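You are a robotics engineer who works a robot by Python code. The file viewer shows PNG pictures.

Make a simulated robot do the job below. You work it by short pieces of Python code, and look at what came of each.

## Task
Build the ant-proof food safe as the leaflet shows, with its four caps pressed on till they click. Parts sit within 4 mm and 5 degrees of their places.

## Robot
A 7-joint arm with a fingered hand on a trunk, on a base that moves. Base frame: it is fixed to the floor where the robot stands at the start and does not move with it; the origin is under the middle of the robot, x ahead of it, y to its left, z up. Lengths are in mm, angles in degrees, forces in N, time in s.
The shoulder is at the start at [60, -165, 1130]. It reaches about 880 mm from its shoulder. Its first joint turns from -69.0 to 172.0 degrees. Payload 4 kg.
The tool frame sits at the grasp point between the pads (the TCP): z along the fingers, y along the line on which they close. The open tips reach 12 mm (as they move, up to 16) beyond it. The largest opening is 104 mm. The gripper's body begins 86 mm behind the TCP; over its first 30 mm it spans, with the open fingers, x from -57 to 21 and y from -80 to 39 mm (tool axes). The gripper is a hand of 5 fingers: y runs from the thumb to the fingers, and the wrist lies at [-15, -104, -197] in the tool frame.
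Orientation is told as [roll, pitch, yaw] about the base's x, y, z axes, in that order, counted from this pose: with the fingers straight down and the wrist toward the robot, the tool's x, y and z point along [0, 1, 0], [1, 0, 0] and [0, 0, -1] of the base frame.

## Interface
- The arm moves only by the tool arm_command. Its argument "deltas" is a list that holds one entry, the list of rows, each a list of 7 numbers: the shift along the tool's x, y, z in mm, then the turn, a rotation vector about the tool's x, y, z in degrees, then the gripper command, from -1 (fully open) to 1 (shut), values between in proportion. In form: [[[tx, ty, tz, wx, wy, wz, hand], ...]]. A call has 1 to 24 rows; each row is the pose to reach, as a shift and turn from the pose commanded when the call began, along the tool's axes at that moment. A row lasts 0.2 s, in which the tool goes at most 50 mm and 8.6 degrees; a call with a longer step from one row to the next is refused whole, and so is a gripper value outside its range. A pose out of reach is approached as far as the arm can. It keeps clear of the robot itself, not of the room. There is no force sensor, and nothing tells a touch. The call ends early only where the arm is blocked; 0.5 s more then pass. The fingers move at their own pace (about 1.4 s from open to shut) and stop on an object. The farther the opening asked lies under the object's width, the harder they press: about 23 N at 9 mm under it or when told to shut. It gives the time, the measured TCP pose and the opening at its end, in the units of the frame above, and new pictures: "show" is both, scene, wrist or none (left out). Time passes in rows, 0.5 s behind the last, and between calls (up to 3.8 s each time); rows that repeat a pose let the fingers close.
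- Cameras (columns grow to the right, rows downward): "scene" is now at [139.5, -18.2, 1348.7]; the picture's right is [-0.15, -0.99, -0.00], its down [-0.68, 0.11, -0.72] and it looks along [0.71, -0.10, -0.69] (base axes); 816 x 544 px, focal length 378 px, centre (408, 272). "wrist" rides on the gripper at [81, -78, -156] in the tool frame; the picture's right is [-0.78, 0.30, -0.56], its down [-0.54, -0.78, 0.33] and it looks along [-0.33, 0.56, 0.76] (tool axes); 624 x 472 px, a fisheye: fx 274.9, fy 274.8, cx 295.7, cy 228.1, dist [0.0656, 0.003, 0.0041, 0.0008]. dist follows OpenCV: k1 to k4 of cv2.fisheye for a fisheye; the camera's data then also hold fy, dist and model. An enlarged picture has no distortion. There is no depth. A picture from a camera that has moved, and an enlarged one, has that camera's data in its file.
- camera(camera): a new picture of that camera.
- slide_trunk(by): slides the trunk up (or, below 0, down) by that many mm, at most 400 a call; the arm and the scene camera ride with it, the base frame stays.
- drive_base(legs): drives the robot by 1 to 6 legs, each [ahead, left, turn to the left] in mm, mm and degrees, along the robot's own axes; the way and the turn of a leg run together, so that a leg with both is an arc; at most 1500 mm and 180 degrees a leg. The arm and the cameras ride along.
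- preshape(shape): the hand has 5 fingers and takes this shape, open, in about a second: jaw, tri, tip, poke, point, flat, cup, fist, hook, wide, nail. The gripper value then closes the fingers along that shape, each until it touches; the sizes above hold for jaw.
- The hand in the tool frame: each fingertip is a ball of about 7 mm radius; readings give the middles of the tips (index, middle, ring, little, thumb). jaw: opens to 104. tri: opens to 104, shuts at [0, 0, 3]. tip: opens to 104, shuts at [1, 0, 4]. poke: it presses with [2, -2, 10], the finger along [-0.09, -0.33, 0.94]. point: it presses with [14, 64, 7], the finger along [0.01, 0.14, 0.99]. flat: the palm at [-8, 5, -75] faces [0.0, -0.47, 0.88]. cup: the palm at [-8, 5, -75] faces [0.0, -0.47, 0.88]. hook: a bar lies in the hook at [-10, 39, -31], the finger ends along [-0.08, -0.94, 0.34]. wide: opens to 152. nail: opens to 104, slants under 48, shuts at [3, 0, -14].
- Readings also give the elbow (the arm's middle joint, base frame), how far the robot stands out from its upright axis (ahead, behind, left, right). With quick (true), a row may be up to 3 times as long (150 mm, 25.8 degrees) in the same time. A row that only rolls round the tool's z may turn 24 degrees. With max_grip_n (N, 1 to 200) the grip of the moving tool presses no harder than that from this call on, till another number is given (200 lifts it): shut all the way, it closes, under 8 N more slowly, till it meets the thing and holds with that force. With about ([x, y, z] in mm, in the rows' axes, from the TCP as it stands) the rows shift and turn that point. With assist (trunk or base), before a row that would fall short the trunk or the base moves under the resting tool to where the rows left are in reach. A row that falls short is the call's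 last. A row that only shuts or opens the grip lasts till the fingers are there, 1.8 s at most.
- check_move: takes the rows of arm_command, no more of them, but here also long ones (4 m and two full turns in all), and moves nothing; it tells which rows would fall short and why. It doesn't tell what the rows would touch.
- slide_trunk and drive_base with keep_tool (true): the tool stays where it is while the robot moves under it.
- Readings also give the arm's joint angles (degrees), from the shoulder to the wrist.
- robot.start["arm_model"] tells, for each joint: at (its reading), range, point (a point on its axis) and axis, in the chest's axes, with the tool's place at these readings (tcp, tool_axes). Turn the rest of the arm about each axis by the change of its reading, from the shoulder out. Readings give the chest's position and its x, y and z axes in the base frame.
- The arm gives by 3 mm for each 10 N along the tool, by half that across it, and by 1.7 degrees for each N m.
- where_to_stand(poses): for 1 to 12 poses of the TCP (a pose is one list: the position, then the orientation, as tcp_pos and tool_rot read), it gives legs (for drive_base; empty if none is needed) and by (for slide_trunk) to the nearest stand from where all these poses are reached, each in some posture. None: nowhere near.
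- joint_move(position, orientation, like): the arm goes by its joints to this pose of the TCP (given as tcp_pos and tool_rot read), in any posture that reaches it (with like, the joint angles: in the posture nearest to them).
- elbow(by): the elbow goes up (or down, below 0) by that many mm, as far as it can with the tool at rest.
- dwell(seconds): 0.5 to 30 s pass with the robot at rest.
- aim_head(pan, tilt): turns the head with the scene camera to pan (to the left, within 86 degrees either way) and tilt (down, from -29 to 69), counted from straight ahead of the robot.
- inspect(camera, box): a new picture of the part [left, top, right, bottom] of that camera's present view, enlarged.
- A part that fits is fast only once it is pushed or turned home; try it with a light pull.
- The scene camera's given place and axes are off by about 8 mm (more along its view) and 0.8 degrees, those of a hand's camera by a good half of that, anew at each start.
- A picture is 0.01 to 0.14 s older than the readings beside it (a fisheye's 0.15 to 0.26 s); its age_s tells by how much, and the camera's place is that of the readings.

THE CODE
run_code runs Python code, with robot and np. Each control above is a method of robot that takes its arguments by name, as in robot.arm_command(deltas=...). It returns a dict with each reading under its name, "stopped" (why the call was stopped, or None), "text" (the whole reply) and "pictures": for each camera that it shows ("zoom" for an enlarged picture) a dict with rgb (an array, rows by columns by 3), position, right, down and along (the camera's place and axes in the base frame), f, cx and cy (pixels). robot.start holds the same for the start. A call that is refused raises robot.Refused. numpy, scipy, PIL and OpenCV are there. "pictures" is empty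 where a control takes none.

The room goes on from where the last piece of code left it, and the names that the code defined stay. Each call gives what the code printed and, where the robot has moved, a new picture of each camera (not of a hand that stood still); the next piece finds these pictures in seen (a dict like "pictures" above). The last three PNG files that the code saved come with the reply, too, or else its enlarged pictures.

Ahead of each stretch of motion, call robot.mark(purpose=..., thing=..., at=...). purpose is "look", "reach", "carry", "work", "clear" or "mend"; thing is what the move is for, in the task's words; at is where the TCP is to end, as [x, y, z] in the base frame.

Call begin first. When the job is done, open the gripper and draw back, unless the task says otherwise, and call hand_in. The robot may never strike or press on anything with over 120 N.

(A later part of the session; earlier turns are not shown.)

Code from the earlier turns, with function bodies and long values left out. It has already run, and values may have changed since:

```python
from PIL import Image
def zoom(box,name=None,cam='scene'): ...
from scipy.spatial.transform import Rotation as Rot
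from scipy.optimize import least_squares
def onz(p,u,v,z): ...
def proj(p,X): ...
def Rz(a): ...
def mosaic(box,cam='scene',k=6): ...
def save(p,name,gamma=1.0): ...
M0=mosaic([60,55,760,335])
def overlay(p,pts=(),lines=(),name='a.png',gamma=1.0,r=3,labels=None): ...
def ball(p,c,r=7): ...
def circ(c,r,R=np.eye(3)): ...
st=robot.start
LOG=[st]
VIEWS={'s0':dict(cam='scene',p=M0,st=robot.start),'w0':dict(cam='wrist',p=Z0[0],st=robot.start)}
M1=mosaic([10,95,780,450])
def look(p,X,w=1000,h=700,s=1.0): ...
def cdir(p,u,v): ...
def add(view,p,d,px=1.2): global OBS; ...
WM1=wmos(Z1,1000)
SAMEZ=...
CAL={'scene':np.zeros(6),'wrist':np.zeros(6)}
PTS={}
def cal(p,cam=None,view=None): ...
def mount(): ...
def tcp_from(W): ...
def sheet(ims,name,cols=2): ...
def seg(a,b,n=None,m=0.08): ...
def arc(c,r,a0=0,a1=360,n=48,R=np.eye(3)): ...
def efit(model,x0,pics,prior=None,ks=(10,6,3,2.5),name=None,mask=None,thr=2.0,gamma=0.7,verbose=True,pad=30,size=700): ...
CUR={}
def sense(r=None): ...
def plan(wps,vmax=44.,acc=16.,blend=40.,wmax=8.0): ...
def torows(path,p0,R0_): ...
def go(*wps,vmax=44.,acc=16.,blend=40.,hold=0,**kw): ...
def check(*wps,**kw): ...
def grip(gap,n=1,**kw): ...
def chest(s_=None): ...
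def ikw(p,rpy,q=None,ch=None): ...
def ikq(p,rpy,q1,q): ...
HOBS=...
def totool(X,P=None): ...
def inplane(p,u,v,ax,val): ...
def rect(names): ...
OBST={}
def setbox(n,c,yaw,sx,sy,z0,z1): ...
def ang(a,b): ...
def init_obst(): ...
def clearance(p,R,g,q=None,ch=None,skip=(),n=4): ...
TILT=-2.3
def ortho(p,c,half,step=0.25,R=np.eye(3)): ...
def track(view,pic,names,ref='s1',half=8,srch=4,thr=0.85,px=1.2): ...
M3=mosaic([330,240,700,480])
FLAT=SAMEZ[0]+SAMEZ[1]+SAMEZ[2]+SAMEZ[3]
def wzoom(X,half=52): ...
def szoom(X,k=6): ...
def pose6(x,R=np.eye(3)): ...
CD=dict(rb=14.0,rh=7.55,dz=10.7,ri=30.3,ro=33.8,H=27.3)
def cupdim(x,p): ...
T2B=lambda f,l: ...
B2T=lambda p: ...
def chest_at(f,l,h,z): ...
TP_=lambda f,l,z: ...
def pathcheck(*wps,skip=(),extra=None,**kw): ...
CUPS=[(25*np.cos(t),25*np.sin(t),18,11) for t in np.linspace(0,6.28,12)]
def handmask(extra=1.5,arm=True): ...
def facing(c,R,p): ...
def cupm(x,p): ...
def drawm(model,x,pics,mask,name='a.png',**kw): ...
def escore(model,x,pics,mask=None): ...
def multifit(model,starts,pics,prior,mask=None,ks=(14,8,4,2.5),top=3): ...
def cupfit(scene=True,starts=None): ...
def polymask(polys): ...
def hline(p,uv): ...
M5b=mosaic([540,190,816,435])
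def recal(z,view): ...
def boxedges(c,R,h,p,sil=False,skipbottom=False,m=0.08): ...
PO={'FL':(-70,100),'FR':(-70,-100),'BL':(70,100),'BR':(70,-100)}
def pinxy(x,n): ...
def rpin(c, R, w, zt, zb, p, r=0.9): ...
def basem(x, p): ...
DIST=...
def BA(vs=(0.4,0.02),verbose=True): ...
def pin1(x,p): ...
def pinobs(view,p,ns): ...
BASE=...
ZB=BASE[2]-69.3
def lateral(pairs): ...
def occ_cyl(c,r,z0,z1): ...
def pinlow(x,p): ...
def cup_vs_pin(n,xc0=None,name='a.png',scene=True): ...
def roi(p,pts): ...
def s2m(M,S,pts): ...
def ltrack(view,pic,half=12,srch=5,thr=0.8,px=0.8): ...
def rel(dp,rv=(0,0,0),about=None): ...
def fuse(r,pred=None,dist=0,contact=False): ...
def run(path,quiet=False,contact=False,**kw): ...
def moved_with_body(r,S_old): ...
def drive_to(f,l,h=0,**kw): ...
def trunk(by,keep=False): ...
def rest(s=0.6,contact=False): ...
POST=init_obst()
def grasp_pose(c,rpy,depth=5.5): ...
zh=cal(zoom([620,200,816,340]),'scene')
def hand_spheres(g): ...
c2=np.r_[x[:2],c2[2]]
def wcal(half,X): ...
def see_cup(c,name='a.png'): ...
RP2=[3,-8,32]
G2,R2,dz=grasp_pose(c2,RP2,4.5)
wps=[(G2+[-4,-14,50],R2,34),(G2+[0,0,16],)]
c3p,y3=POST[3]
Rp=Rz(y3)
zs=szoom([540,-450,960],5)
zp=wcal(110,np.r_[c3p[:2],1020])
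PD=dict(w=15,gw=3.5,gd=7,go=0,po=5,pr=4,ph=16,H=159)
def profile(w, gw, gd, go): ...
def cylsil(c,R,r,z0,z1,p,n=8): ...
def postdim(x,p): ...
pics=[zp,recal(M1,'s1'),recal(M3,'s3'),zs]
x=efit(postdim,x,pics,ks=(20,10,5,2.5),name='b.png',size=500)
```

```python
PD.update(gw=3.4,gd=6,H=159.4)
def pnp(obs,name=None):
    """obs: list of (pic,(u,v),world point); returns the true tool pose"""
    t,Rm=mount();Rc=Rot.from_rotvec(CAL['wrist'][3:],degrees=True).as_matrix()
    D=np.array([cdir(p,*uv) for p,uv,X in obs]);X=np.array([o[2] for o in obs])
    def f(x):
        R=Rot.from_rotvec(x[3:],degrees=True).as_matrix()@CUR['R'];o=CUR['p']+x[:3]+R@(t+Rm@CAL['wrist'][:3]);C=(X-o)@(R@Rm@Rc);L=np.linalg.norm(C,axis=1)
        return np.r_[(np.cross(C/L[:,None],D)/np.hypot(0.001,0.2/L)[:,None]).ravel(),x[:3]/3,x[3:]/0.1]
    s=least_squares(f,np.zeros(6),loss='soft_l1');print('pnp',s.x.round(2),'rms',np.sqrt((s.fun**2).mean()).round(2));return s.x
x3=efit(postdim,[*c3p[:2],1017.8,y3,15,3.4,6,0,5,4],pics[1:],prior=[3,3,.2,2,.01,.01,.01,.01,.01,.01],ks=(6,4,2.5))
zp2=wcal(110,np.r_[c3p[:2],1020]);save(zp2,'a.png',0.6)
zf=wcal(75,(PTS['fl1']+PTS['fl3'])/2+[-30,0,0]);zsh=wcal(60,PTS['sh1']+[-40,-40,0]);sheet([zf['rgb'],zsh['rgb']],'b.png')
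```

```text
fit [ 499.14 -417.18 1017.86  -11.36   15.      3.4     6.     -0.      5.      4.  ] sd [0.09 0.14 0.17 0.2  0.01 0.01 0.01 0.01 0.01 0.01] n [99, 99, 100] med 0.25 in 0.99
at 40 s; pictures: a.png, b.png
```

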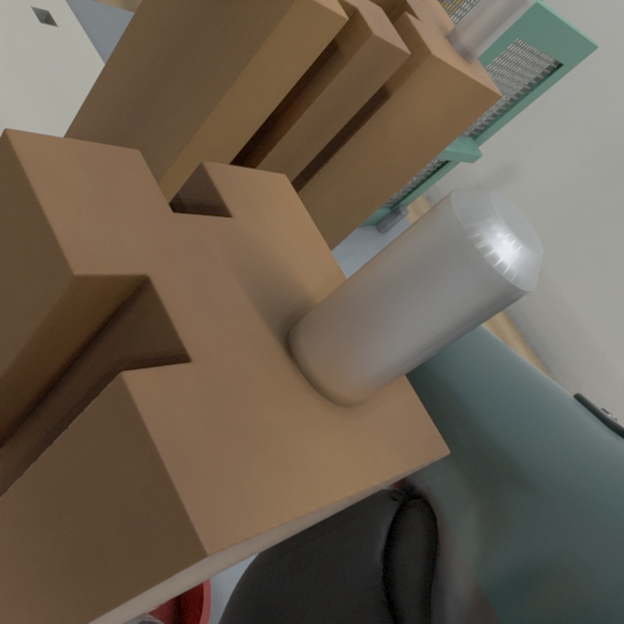

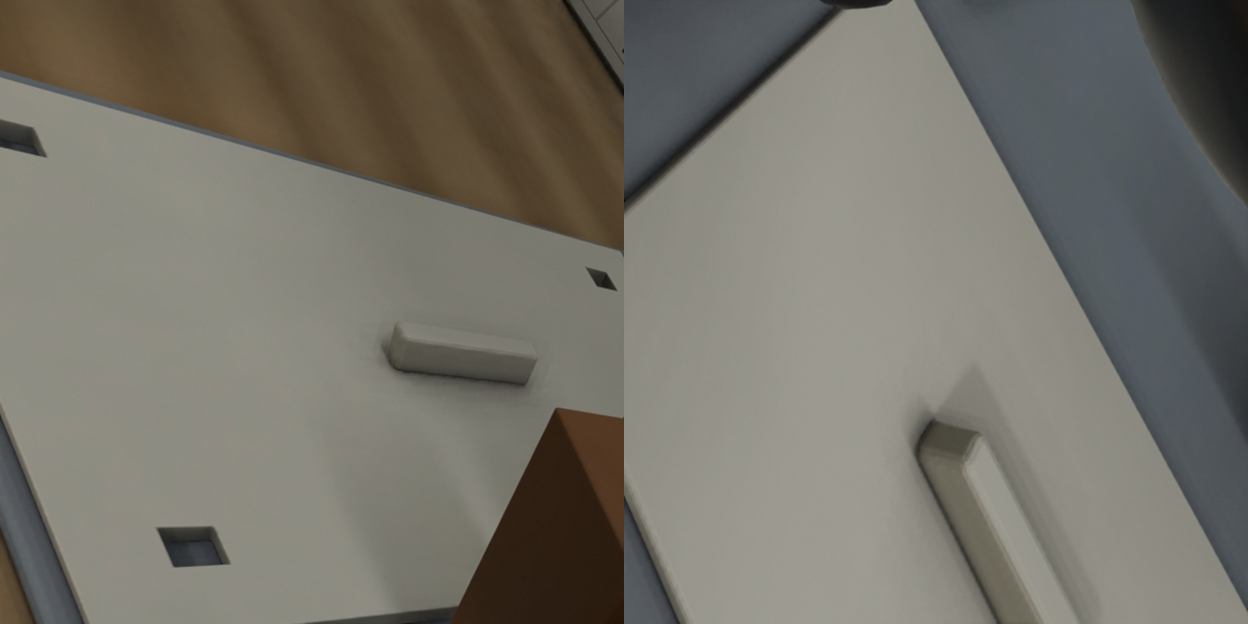

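```python
Pw=x3[:3]+np.c_[profile(15,3.4,6,0),np.zeros(13)]@Rz(x3[3]).T
ob=[(zp2,(206,555),Pw[0]),(zp2,(450,454),Pw[1]),(zp2,(286,174),Pw[2]),(zp2,(202,162),Pw[3]),(zp2,(232,217),Pw[4]),(zp2,(171,211),Pw[5]),(zp2,(139,149),Pw[6]),(zp2,(5,128),Pw[7]),(zp2,(75,275),Pw[8]),(zp2,(148,276),Pw[9]),(zp2,(192,362),Pw[10]),(zp2,(120,371),Pw[11]),
 (zf,(193,546),PTS['fh3']),(zf,(601,278),PTS['fh1']),(zp2,(44,16),PTS['fh1']*0+PTS['fh2']),(zp2,(503,94),PTS['p2c'])]
print([np.round(proj(p,X)-uv).tolist() for p,uv,X in ob])
e=pnp(ob[:14]+ob[15:]);print(CUR['pm']-CUR['p'],np.array(st['tcp_pos'])-CUR['p'],tcp_from(CUR['W'])[0]-CUR['p'],'in tool',CUR['R'].T@e[:3])
zs2=szoom(CUR['p'],6);TPn=CUR['p']+np.array(st['fingertips'])@CUR['R'].T
q_=look(zs2,CUR['p'],700,500,2);overlay(q_,lines=[ball(zs2,TPn[4],7.5),(ball(zs2,TPn[4]+e[:3],7.5),(255,255,0))],name='a.png',gamma=0.6)
```

```text
[[17.0, 68.0], [14.0, 38.0], [8.0, 31.0], [7.0, 33.0], [11.0, 37.0], [11.0, 42.0], [8.0, 39.0], [5.0, 44.0], [8.0, 52.0], [10.0, 45.0], [12.0, 51.0], [11.0, 57.0], [-1.0, 11.0], [1.0, 6.0], [130.0, 219.0], [2.0, 14.0]]
pnp [-1.37 -3.05 -0.55  0.02  0.04  0.02] rms 0.43
[ 0.164 -0.209  0.214] [ 0.046 -0.508  0.967] [ 0.214 -0.08  -0.108] in tool [-1.872 -2.818  0.052]
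at 40 s; pictures: a.png
```

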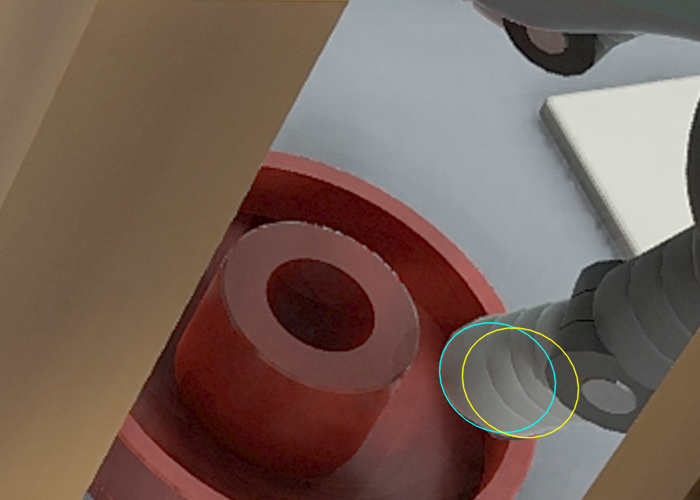

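```python
VIEWS['w7']=dict(cam='wrist',p=CUR['W'],st=st);VIEWS['s7']=dict(cam='scene',p=CUR['S'],st=st)
idx=[0,1,2,7,9,5]
for v,p in(('s1',recal(M1,'s1')),('s3',recal(M3,'s3')),('s7',zs),('s0',recal(M0,'s0')),('w1',recal(WM1,'w1'))):
    xx=efit(postdim,x3,[p],prior=[3,3,.01,.01,.01,.01,.01,.01,.01,.01],ks=(6,4,2.5));Pv=xx[:3]+np.c_[profile(15,3.4,6,0),np.zeros(13)]@Rz(xx[3]).T
    add(v,p,{'t%d'%i:proj(p,Pv[i]) for i in idx[:4]},px=0.8*max(1,p['f']/1400))
for i in idx[:4]:add('w7',zp2,{'t%d'%i:ob[i][1]},px=2.5)
add('w7',zf,dict(fh3=(193,546),fh1=(601,278)));add('w7',zp2,dict(fh1=(44,16),p2c=(503,94)),px=1.5)
SAMEZ[4]+=['t0','t1','t2','t7'];DIST+=[('t0','t1',30),('t1','t2',30),('t2','t7',30),('t7','t0',30),('t0','t2',42.43),('t1','t7',42.43)]
HOBS.append(('s7',TPn[4],cdir(q_,497,381),0.8))
M7=mosaic([385,320,530,475]);track('s7',M7,FLAT[:8])
BA(vs=(0.6,0.05))
ZM=np.mean([PTS[n][2] for n in SAMEZ[5] if n in PTS]);print(ZM,PTS['c2'],[PTS['q'+n] for n in PO]);save(q_,'a.png')
```

```text
fit [ 499.18 -417.18 1017.86  -11.36   15.      3.4     6.     -0.      5.      4.  ] sd [0.06 0.07 0.01 0.01 0.01 0.01 0.01 0.01 0.01 0.01] n [99] med 0.24 in 0.98
fit [ 499.13 -417.12 1017.86  -11.36   15.      3.4     6.     -0.      5.      4.  ] sd [0.07 0.08 0.01 0.01 0.01 0.01 0.01 0.01 0.01 0.01] n [99] med 0.24 in 0.99
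fit [ 499.09 -417.28 1017.86  -11.36   15.      3.4     6.     -0.      5.      4.  ] sd [0.08 0.1  0.01 0.01 0.01 0.01 0.01 0.01 0.01 0.01] n [100] med 0.24 in 0.99
fit [ 499.33 -417.2  1017.86  -11.36   15.      3.4     6.     -0.      5.      4.  ] sd [0.1  0.09 0.01 0.01 0.01 0.01 0.01 0.01 0.01 0.01] n [99] med 0.24 in 1.0
fit [ 499.   -416.98 1017.86  -11.36   15.      3.4     6.     -0.      5.      4.  ] sd [0.07 0.06 0.01 0.01 0.01 0.01 0.01 0.01 0.01 0.01] n [100] med 0.23 in 0.95
s7 {'fl2': (np.float64(-0.4), np.float64(-0.0)), 'fl3': (np.float64(-0.1), np.float64(-0.1)), 'fl4': (np.float64(-0.1), np.float64(-0.2)), 'fh1': (np.float64(0.2), np.float64(-0.4)), 'fh2': (np.float64(-0.2), np.float64(-0.3)), 'fh3': (np.float64(-0.1), np.float64(-0.3)), 'fh4': (np.float64(-0.1), np.float64(-0.1))}
scene [ 0.764  1.155 -3.955  0.434  0.736 -0.546] +- [0.754 0.658 0.952 0.048 0.049 0.045]
wrist [-0.461 -0.233  0.91   0.053  0.15  -0.709] +- [0.475 0.546 0.962 0.047 0.047 0.048]
rms 0.4331870930046309
bad []
view d {'s0': [0.21, -0.0, 0.07], 's1': [0.17, 0.05, 0.07], 's2': [-0.25, -0.22, -0.24], 's3': [0.15, 0.14, 0.08], 's5': [-0.32, -0.05, 0.02], 's7': [-0.01, 0.12, 0.01], 'w0': [1.45, -0.43, 0.21], 'w1': [-0.06, 0.05, -0.07], 'w2': [-0.1, 0.2, -0.46], 'w4': [0.1, -0.23, 0.05], 'w5': [0.38, 1.66, 0.37], 'w7': [-0.66, -1.42, -0.29]}
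860.1167262844078 [ 577.948 -430.907  887.331] [array([717.908, 435.623, 936.418]), array([698.746, 236.568, 936.419]), array([857.27 , 422.243, 936.385]), array([838.099, 223.186, 936.401])]
at 40 s; pictures: a.png
```

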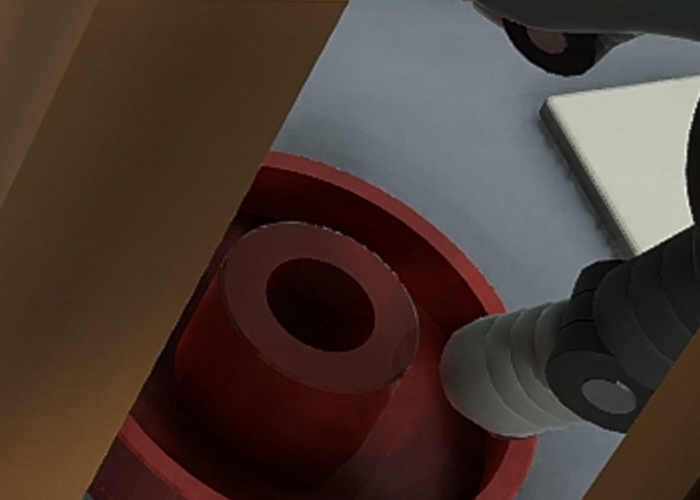

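```python
def update_world():
    global ZM,POST,BASE,ZB
    ZM=np.mean([PTS[n][2] for n in SAMEZ[5] if n in PTS])
    BASE=np.array([*np.mean([PTS['q'+n] for n in PO],0),(ang('qFR','qBR')+ang('qFL','qBL')+ang('qFR','qFL')+ang('qBR','qBL')-180)/4,9.9]);ZB=BASE[2]-69.3
update_world()
import io,contextlib
with contextlib.redirect_stdout(io.StringIO()):POST=init_obst()
c2=np.array([578.7,-430.9,886.8]);G2,R2,dz=grasp_pose(c2,RP2,4.8);print(G2,clearance(G2,R2,33,n=3))
go((G2,R2,34),vmax=10,acc=6)
grip(0,max_grip_n=15,contact=True);print(st['fingertips'])
zs=szoom(c2);save(look(zs,c2,700,500,1.6),'a.png',0.6)
```

```text
[ 578.795 -431.063  883.281] [(10.2, 'post3', 'h[84, -84, -164]'), (11.2, 'post2', 'h[9, 42, -31]'), (19.3, 'post1', 'h[11, 30, -70]')]
rows 4 t 41.4 at [ 578.7 -430.7  883.3] [ 2.9 -7.9 32. ] dev [-0.3  0.9  0. ] [-0.19  0.11 -0.07] gap 31.7 q [ 60  88 -93 100 133 -25 -65]
rows 1 t 42.7 at [ 578.7 -430.7  883.3] [ 2.9 -7.9 32. ] dev [-0.2  0.2 -0.2] [-0.09  0.06 -0.05] gap 20.9 q [ 60  88 -93 100 133 -25 -65]
[[8.7, 16.6, 4.3], [-9.0, 17.6, 4.0], [-24.6, -6.7, -61.9], [-35.4, -7.2, -67.0], [0.4, -15.8, 3.1]]
at 43 s; pictures: scene, wrist, a.png
```

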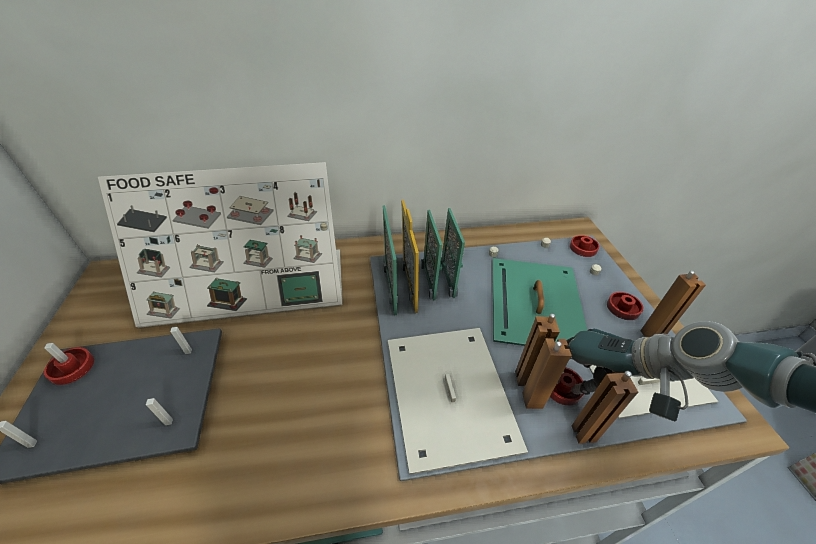

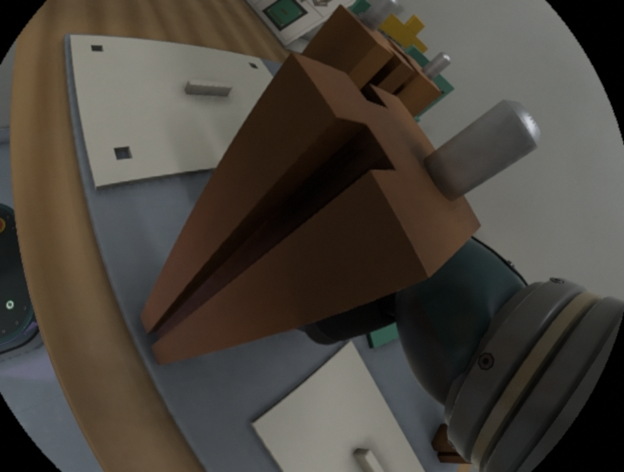

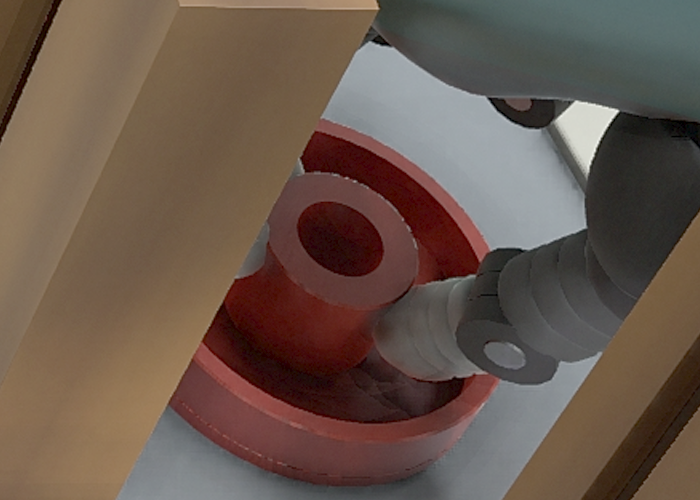

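```python
t=pinxy(BASE,'FR');zh_=BASE[2]+27+CD['H']-3.5
wps=[(G2+[0,-3,25],None,None,20),(G2+[-2,-45,205],),(TP_(640,-150,1095),[3,-8,28]),(np.r_[t+[-3,-25],1030],[3,-8,15]),(np.r_[t,zh_],None,None,25)]
pathcheck(*wps,extra=CUPS)
print(ikw(np.r_[t,890],[3,-8,15],[80,0,-90,80,50,-70,40]))
```

```text
[(11.7, 'post1', 'held', 0), (13.2, 'post3', 'h[84, -84, -164]', 0), (14.9, 'post2', 'h[9, 39, -31]', 0), (137.4, 'post4', 'h[-15, -104, -197]', 0)]
26 rows: every row is in reach
fingertips at the last pose, as now bent (base frame): [[710.0, 250.0, 985.0], [716.0, 233.0, 984.0], [689.0, 206.0, 1044.0], [691.0, 195.0, 1049.0], [680.0, 233.0, 980.0]]
(array([ 54.972, -12.381, -86.561,  76.176,  13.236, -71.463,  71.613]), np.float64(0.01671298239688687), np.float64(0.006085517685439461), array([ 328.758,  -69.117, -186.776]))
at 43 s; pictures: scene, wrist
```

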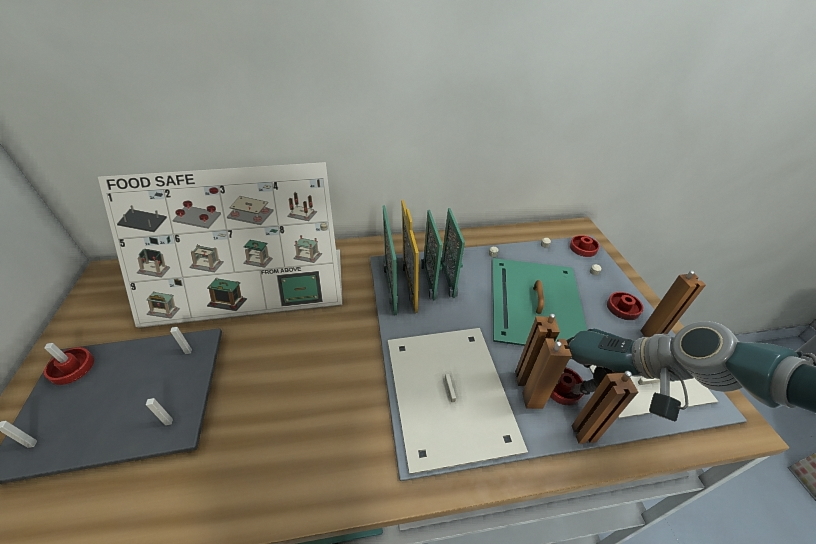

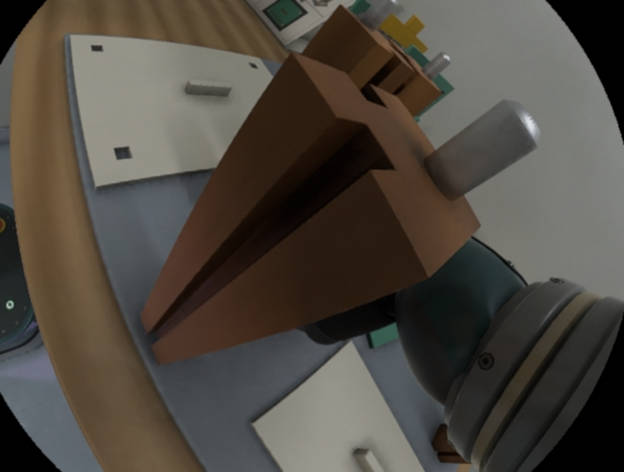

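```python
robot.mark(purpose='carry',thing='second red cup',at=[*map(float,t),float(zh_)])
go(*wps,vmax=48,acc=21,wmax=8.3) if False else go(*wps,vmax=48,acc=21)
rest(0.8);print(st['elbow'])
INH=R2.T@(c2-G2);print(INH)
dxy,tilt,xw=cup_vs_pin('FR')
```

```text
rows 24 t 48.6 at [697.4 237.2 984.9] [ 3.  -8.  15.1] dev [-1.4  0.6 -2.2] [0.03 0.04 0.12] gap 20.7 q [ 73 -12 -91  84  30 -77  79]
[547.0, -140.8, 1161.5]
[ 0.371  0.495 -3.47 ]
[np.float64(4.66), np.float64(4.65), np.float64(4.27)]
fit [697.95 236.55 989.64   1.69  -1.13   0.  ] sd [0.15 0.07 0.24 0.26 0.24 0.01] n [149] med 0.69 in 0.77
fit [698.   237.09] sd [0.16 0.11] n [23] med 0.24 in 1.0
[np.float64(1.47), np.float64(1.45), np.float64(1.39)]
fit [697.75 237.09 989.6    6.22  -3.69  -0.  ] sd [0.53 0.41 0.75 1.07 1.3  0.01] n [42] med 1.03 in 0.69
fit [698.8  236.53] sd [0.21 0.17] n [41] med 0.25 in 0.98
  n [0.37 0.93] lat 0.01 along -0.26
  n [-0.61  0.79] lat -1.79 along -1.27
shift [ 1.537 -1.437] tilt [ 3.199 -1.982] cup bottom above pin top 26.1 in tool [-0.531  0.994 -4.763]
at 49 s; pictures: scene, wrist, a.png
```

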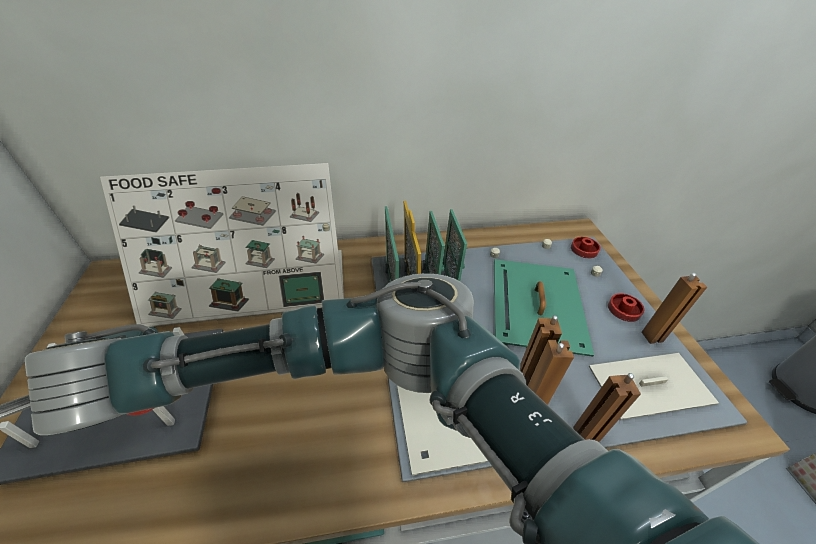

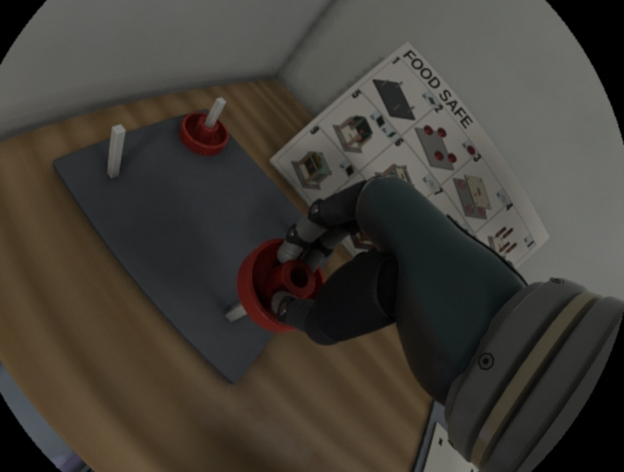

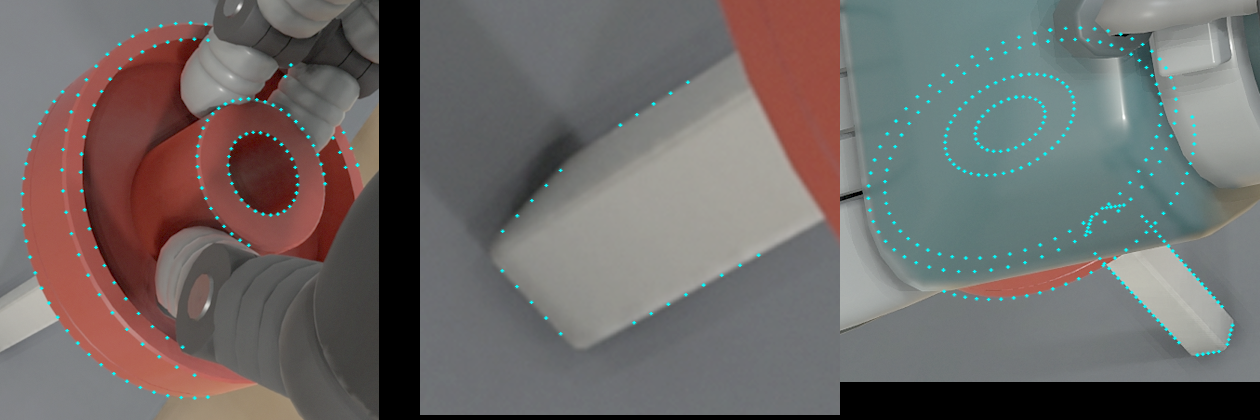

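```python
def pinside(c,p,z0,z1,top=True):
    L=rpin(c,Rz(BASE[3]),9.9,0,z0-4,p)
    L=[np.c_[l[:,:2],np.linspace(c[2]+z0,c[2]+z1,len(l))] for l in L[:2]]+(L[2:] if top else [])
    return L
def moveworld(L,x,o):
    Rr=Rot.from_rotvec(x[3:6],degrees=True).as_matrix();return [(l-o)@Rr.T+o+x[:3] for l in L]
def pins_wrist(spec,held,name='b.png'):
    """apparent displacement of the base in the present wrist view"""
    o=cal(CUR['W'],'wrist')['position'];pics=[]
    for n,(z0,z1,top) in spec.items():
        z=wzoom(np.r_[pinxy(BASE,n),BASE[2]+(z0+z1)/2],48);z['pin']=(n,z0,z1,top);pics.append(z)
    def model(x,p):
        n,z0,z1,top=p['pin'];return moveworld(pinside(np.r_[pinxy(BASE,n),BASE[2]],p,z0,z1,top),x,o)
    m=handmask(0);mm=lambda *a:m(*a)&held(*a)
    x=efit(model,np.zeros(6),pics,prior=[2,2,2,.08,.08,.08],ks=(14,8,4,2.5),mask=mm);drawm(model,x,pics,mm,name,size=330,gamma=0.6)
    return lambda P:moveworld([np.array(P)[None]],x,o)[0][0]
occ=occ_cyl(xw,36,xw[2]-28,xw[2]-10)
F=pins_wrist({'FL':(-62,-3,True),'BL':(-38,-3,True),'FR':(-64,-30,False)},occ)
pw=F(np.r_[pinxy(BASE,'FR'),BASE[2]]);bot=xw[:3]-pose6(xw)[1][:,2]*CD['H'];print(pw,bot,pw-bot)
```

```text
fit [-0.35  0.26 -1.26 -0.01  0.02  0.07] sd [0.28 0.37 0.29 0.07 0.06 0.04] n [52, 52, 24] med 0.24 in 1.0
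[698.406 236.942 935.12 ] [698.478 237.348 962.561] [ -0.072  -0.405 -27.442]
at 49 s; pictures: b.png
```

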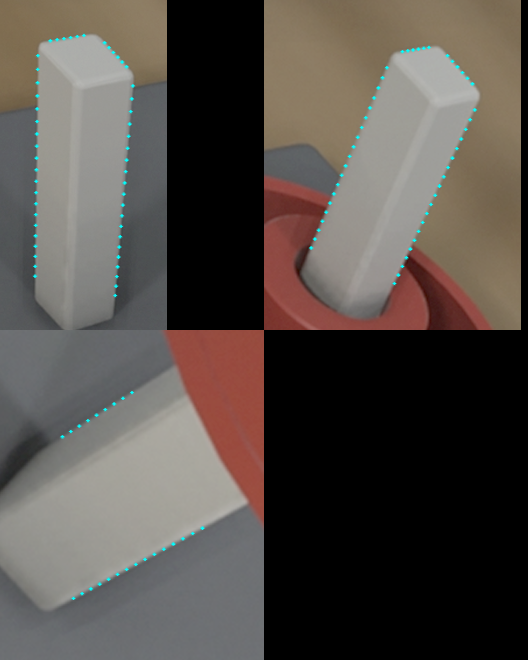

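```python
def inhand(show=True):
    c=CUR['pm']+CUR['R']@INH;zw=wzoom(c-[0,0,12],58);m=handmask(0)
    x=multifit(cupm,[[*c,0,0,0],[*(c+[1,1,0]),0,0,0],[*(c+[0,0,4]),0,0,0],[*c,4,0,0],[*c,-4,0,0],[*c,0,4,0],[*c,0,-4,0]],[zw],[3,3,3,5,5,.01],m);print('in tool',totool(x[:3],tcp_from(CUR['W'])))
    if show:drawm(cupm,x,[zw],m,size=360,gamma=0.55)
    return x
INH=totool(xw[:3],tcp_from(CUR['W']));print(INH)
p1,R1=rel([-0.55,-0.2,0],[-xw[3],-xw[4],0],bot)
robot.mark(purpose='carry',thing='second red cup',at=[*map(float,pinxy(BASE,'FR')),float(ZB+24)])
go((p1-[0,0,17],R1,None,12),(p1-[0,0,27.4+7],None,None,4.5),acc=6,blend=4,hold=1,contact=True)
x=inhand()
```

```text
[-0.624  0.863 -4.988]
rows 8 t 51.1 at [697.3 237.7 950.4] [ 1.7 -6.4 15.3] dev [ 0.7 -0.5  0.3] [ 0.05 -0.18 -0.19] gap 20.6 q [ 70 -13 -93  81  29 -75  79]
[np.float64(4.53), np.float64(4.53), np.float64(4.53), np.float64(4.53), np.float64(4.52), np.float64(4.48), np.float64(2.32)]
fit [698.74 236.73 955.34  -0.42  -0.33   0.  ] sd [0.15 0.08 0.24 0.25 0.22 0.01] n [147] med 0.71 in 0.75
in tool [-0.456  0.735 -4.973]
at 51 s; pictures: scene, wrist, a.png
```

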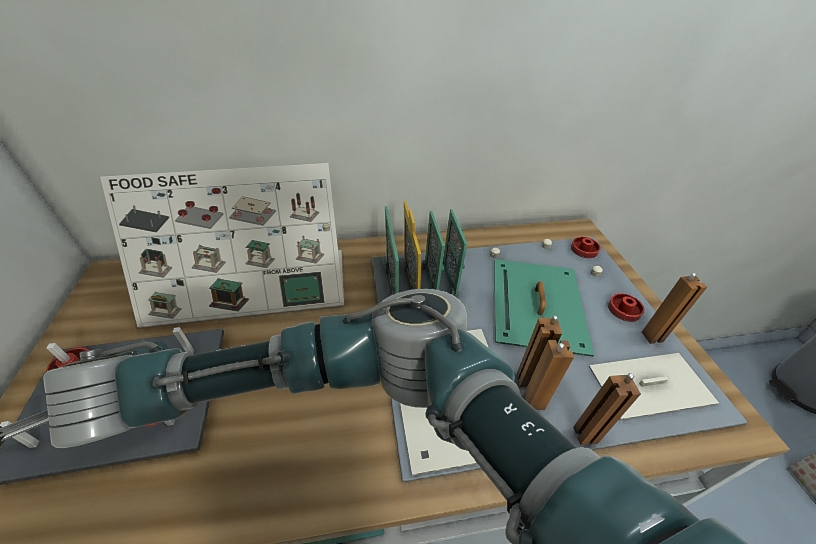

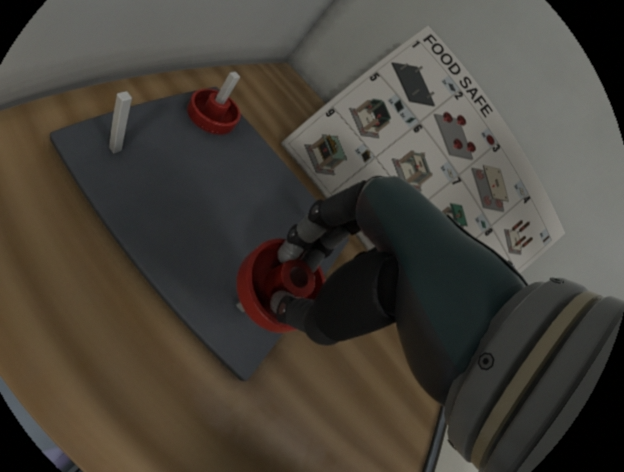

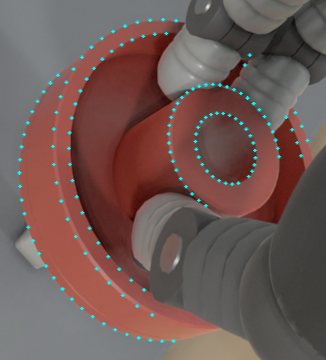

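```python
go(rel([0,0,-62.6]),vmax=20,acc=9,contact=True)
x=inhand();print(ZB+CD['H'])
def body_shift(f,l):
    b=B2T(st['robot x, y, heading']);return np.r_[T2B(b[0]-f,b[1]-l),0]
c3=PTS['c3'].copy();RP3=[0,TILT,80];G3,R3,dz=grasp_pose(c3,RP3,5.5);print(G3,clearance(G3,R3,34,n=2))
assert abs(x[2]-ZB-CD['H'])<3
robot.mark(purpose='clear',thing='second red cup',at=[float(CUR['p'][0]),float(CUR['p'][1]),970])
grip(34,contact=True)
HOV=G3+[0,0,200]
wps=[(CUR['p']+[0,0,85],None,None,30),(TP_(680,60,1090),[0,-3,35]),(HOV+body_shift(188,-330),R3)]
pathcheck(*wps,blend=25)
```

```text
rows 6 t 52.8 at [697.3 237.7 887.8] [ 1.7 -6.4 15.3] dev [-0.2  0.1  2.6] [ 0.09 -0.13 -0.14] gap 20.1 q [ 61 -13 -92  76  20 -72  76]
[np.float64(4.14), np.float64(4.14), np.float64(4.14), np.float64(4.07), np.float64(3.58), np.float64(3.13), np.float64(3.03)]
fit [697.9  235.87 894.95   0.25   0.54  -0.  ] sd [0.2  0.09 0.35 0.32 0.28 0.01] n [118] med 0.4 in 0.76
in tool [-1.624  0.877 -4.991]
894.2056568422352
[ 713.468 -665.422  885.43 ] [(34.8, 'post4', 'h[84, -84, -164]'), (240.0, 'post2', 'h[9, 42, -31]')]
rows 1 t 54.3 at [697.3 237.7 887.8] [ 1.7 -6.4 15.3] dev [0.3 0.5 2.3] [-0.01 -0.12 -0.08] gap 34.6 q [ 61 -13 -92  76  20 -72  76]
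[(81.4, 'door', 'h[-9, 37, -6]', 16), (90.2, 'side2', 'h[-9, 23, 4]', 19), (97.5, 'side1', 'h[-9, 23, 4]', 18), (99.2, 'back', 'h[-9, 23, 4]', 14)]
20 rows: every row is in reach
fingertips at the last pose, as now bent (base frame): [[749.0, -310.0, 1085.0], [765.0, -311.0, 1085.0], [776.0, -346.0, 1145.0], [787.0, -350.0, 1151.0], [749.0, -356.0, 1085.0]]
at 54 s; pictures: scene, wrist, a.png
```

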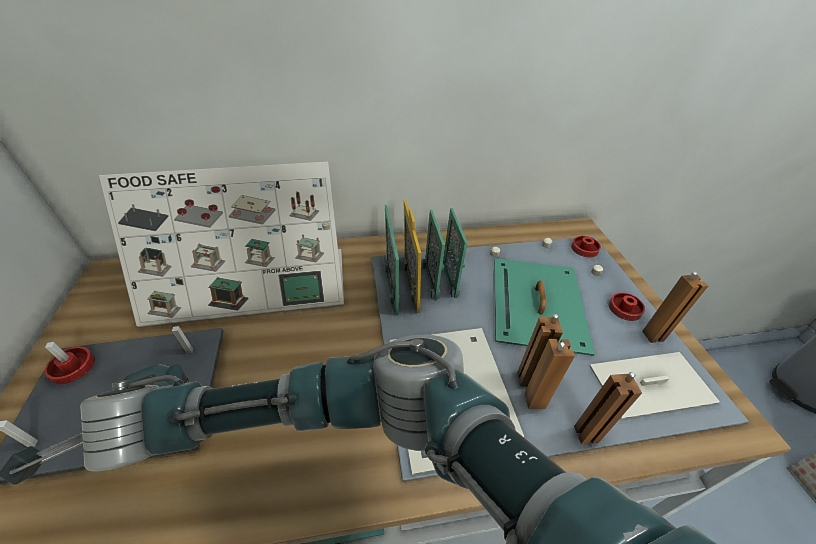

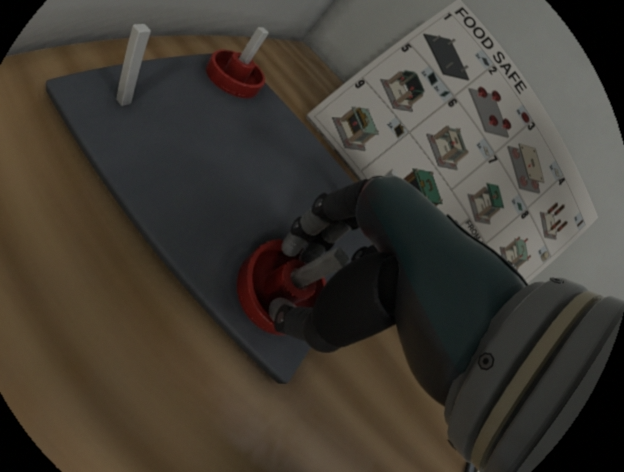

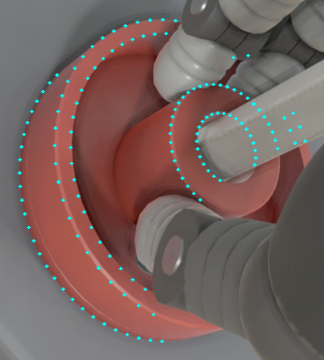

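```python
robot.mark(purpose='reach',thing='third red cup',at=[*map(float,G3)])
go(*wps,blend=25,vmax=48,acc=20)
drive_to(188,-324)
wps=[(G3+[0,0,60],R3,34),(G3+[0,0,16],)];pathcheck(*wps)
go(*wps,vmax=36,hold=2);print(st['elbow'],clearance(CUR['p'],CUR['R'],33,st['joint angles'],n=3))
cs=see_cup(c3)
```

```text
rows 18 t 59.1 at [ 754.1 -333.9 1089.5] [ 0.2 -2.4 79.9] dev [0.2 0.  4.1] [ 0.08  0.14 -0.11] gap 34.4 q [ 78  47 -62  64 111 -91 -69]
t 62.3 base [ 185.1 -326.5] -0.3 tcp [ 713.3 -661.5 1089.2] [ 787.6 -570.9] [ 0.07 -2.39 79.99] gap 34.4 None
[(39.6, 'post4', 'h[84, -84, -164]', 7), (238.7, 'post2', 'h[9, 42, -31]', 2), (262.4, 'post1', 'h[9, 42, -31]', 2), (267.6, 'post3', 'h[9, 42, -31]', 2)]
8 rows: every row is in reach
fingertips at the last pose, as now bent (base frame): [[709.0, -641.0, 898.0], [725.0, -644.0, 898.0], [736.0, -680.0, 957.0], [746.0, -683.0, 963.0], [708.0, -691.0, 897.0]]
rows 10 t 64.3 at [ 713.9 -665.3  901.7] [ 0.1 -2.4 80. ] dev [0.6 0.1 0.3] [0.12 0.11 0.01] gap 34.4 q [ 61  43 -63  55 108 -78 -85]
[388.4, -765.3, 1139.8] [(39.9, 'post4', 'h[84, -84, -164]'), (240.4, 'post2', 'h[9, 42, -31]'), (264.1, 'post1', 'h[9, 42, -31]')]
[np.float64(1.11), np.float64(1.09), np.float64(1.06), np.float64(1.03), np.float64(1.02)]
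fit [ 715.01 -665.29  887.67    0.     -0.     -0.  ] sd [0.54 0.32 0.8  0.01 0.01 0.01] n [8] med 0.93 in 0.75
seen-known [1.605 0.486 0.31 ]
at 64 s; pictures: scene, wrist, a.png
```

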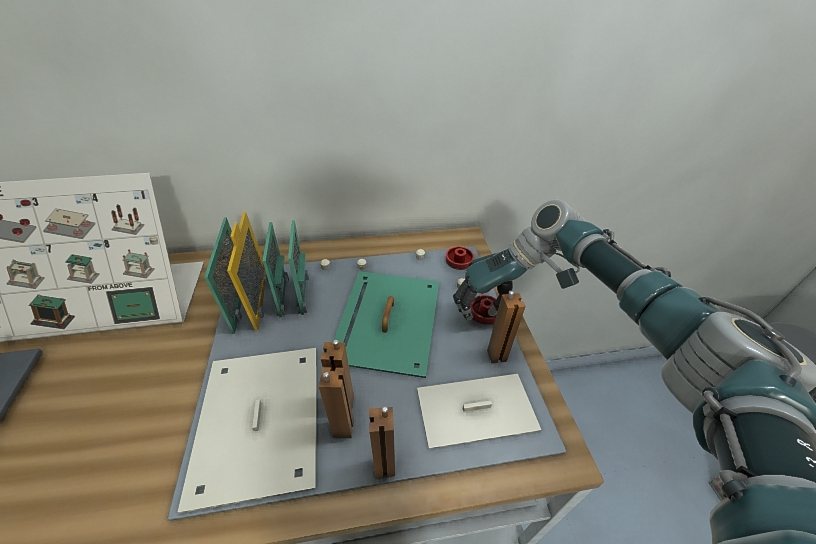

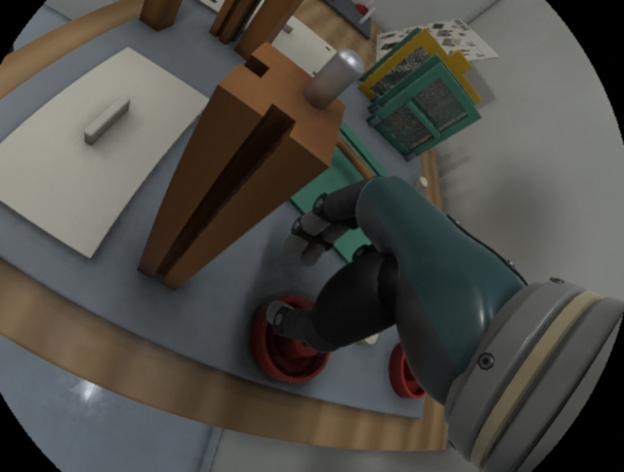

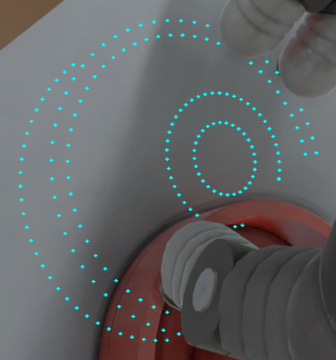

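```python
zs=szoom(c3+[0,-15,0],5);overlay(zs,lines=[circ(c3,14),circ(c3-[0,0,11],34)],name='a.png',gamma=0.6)
zw=wcal(70,c3+[10,-30,-10]);overlay(zw,lines=[circ(c3,14),circ(c3-[0,0,11],34)],name='b.png',gamma=0.6)
for l in LOG[-4:]:print(l['time'],l['tcp_pos'],l['chest position'],l['elbow'],l['stopped'])
```

```text
54.3 [696.8, 237.3, 889.6] [190.9, -19.3, 1257.2] [518.2, -130.2, 1095.8] None
59.1 [754.0, -334.0, 1089.0] [190.6, -23.6, 1259.0] [433.9, -459.0, 1216.2] None
62.3 [713.8, -662.4, 1088.8] [148.4, -351.8, 1258.3] [390.6, -783.2, 1217.0] None
64.3 [714.7, -665.9, 901.6] [149.3, -351.6, 1257.5] [388.4, -765.3, 1139.8] None
at 64 s; pictures: a.png, b.png
```

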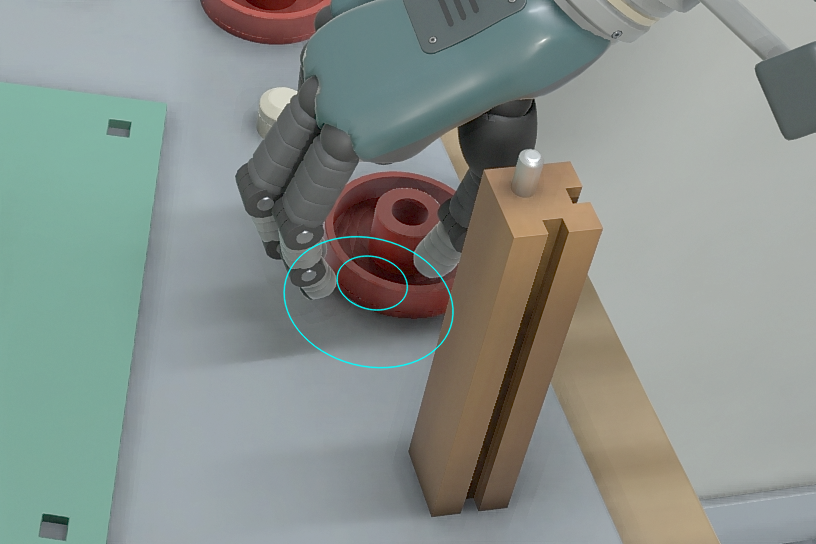

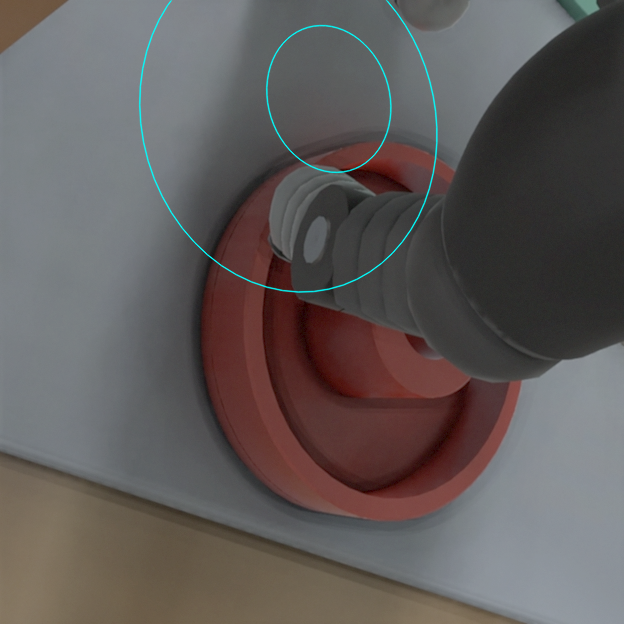

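```python
g0=onz(zs,409,211,887.3);print(g0)
m=handmask(0);xn=multifit(cupm,[[*(g0+d_),0,0,0] for d_ in([0,0,0],[1.5,0,0],[-1.5,0,0],[0,1.5,0],[0,-1.5,0])],[zs],[4,4,.3,.01,.01,.01],ks=(10,5,2.5))
xnw=multifit(cupm,[[*(g0+d_),0,0,0] for d_ in([0,0,0],[1.5,0,0],[-1.5,0,0],[0,1.5,0],[0,-1.5,0])],[zw],[4,4,.3,.01,.01,.01],m,ks=(10,5,2.5))
ims=[]
for M,v in((M1,'s1'),(M3,'s3'),(M5b,'s5')):
    q_=look(recal(M,v),c3,400,300,0.6);overlay(q_,lines=[circ(c3,14),(circ(xn[:3],14),(255,255,0))],name='a.png');ims.append(np.array(Image.open('a.png')))
sheet(ims,'a.png',3)
S7=cal(VIEWS['s7']['p'],'scene');print(proj(S7,c3-[0,0,11]),proj(S7,xn[:3]-[0,0,11]))
```

```text
[ 744.713 -696.539  887.3  ]
[np.float64(4.06), np.float64(4.06), np.float64(4.06), np.float64(4.06), np.float64(4.06)]
fit [ 744.28 -696.56  887.3     0.      0.     -0.  ] sd [0.26 0.19 0.3  0.01 0.01 0.01] n [193] med 0.43 in 0.87
[np.float64(3.02), np.float64(2.41), np.float64(2.36), np.float64(2.34), np.float64(2.29)]
fit [ 743.27 -698.64  887.28    0.      0.     -0.  ] sd [0.17 0.07 0.27 0.01 0.01 0.01] n [67] med 0.58 in 0.82
[626.405 303.019] [628.6   290.322]
at 64 s; pictures: a.png
```

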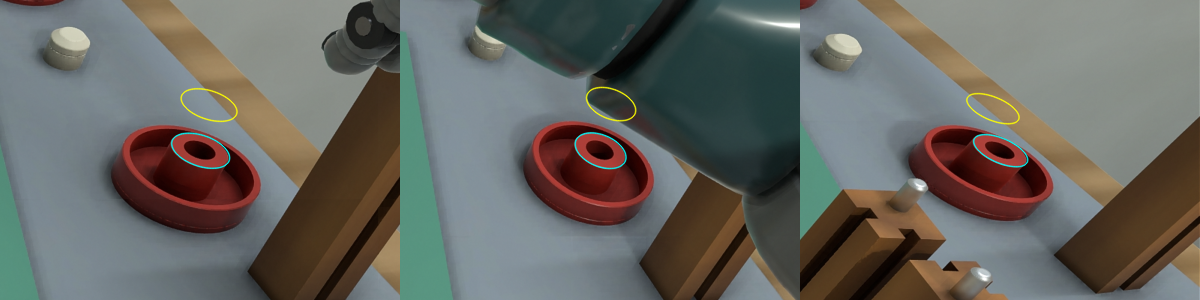

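```python
def boxlines(c,R,h):
    s=np.array([(-1,-1),(1,-1),(1,1),(-1,1),(-1,-1)]);L=[c+np.c_[s*h[:2],np.full(5,z)]@R.T for z in(-h[2],h[2])]
    return L+[np.array([L[0][i],L[1][i]]) for i in range(4)]
def survey(box,name='b.png'):
    z=cal(zoom(box),'scene');L=[]
    for k,(c,R,h) in OBST.items():
        if k.startswith('post'):L+=boxlines(c-[0,0,8.5],R,h-[0,0,8.5])
        elif not k.startswith(('wall','leaf')):L+=boxlines(c,R,h)
    for g in(['fl1','fl2','fl3','fl4','fl1'],['rf1','rf2','rf3','rf4','rf1'],['sh1','sh2','sh3','sh4','sh1']):L.append(np.array([PTS[n] for n in g]))
    L.append(circ(PTS['c4'],14));overlay(z,lines=L,name=name)
survey([170,200,590,520])
c3=np.r_[(xn[:2]+xnw[:2])/2,887.3];G3,R3,dz=grasp_pose(c3,RP3,5.5)
robot.mark(purpose='mend',thing='third red cup',at=[*map(float,G3)])
wps=[(CUR['p']+[4,-4,8],),(G3+[-3,3,24],),(G3+[0,0,15],)];pathcheck(*wps)
go(*wps,vmax=22,acc=10,hold=2)
cs=see_cup(c3)
```

```text
[(46.5, 'post4', 'h[3, -35, -104]', 0), (246.5, 'post2', 'h[9, 42, -31]', 0), (250.4, 'wallB', 'h[-15, -104, -197]', 3), (270.5, 'post1', 'h[9, 42, -31]', 0)]
4 rows: every row is in reach
fingertips at the last pose, as now bent (base frame): [[739.0, -673.0, 897.0], [755.0, -676.0, 897.0], [766.0, -712.0, 956.0], [776.0, -715.0, 962.0], [738.0, -723.0, 896.0]]
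rows 7 t 66.4 at [ 743.4 -698.   900.1] [ 0.  -2.4 80. ] dev [-0.9 -1.5 -0.6] [-0.01 -0.11 -0.07] gap 34.4 q [ 67  34 -62  34 107 -84 -96]
[np.float64(4.51), np.float64(4.27), np.float64(3.73), np.float64(2.04), np.float64(1.91)]
fit [ 741.71 -698.12  888.     -0.      0.     -0.  ] sd [0.1  0.09 0.21 0.01 0.01 0.01] n [179] med 0.75 in 0.83
seen-known [-2.071 -0.522  0.699]
at 66 s; pictures: scene, wrist, b.png, a.png
```

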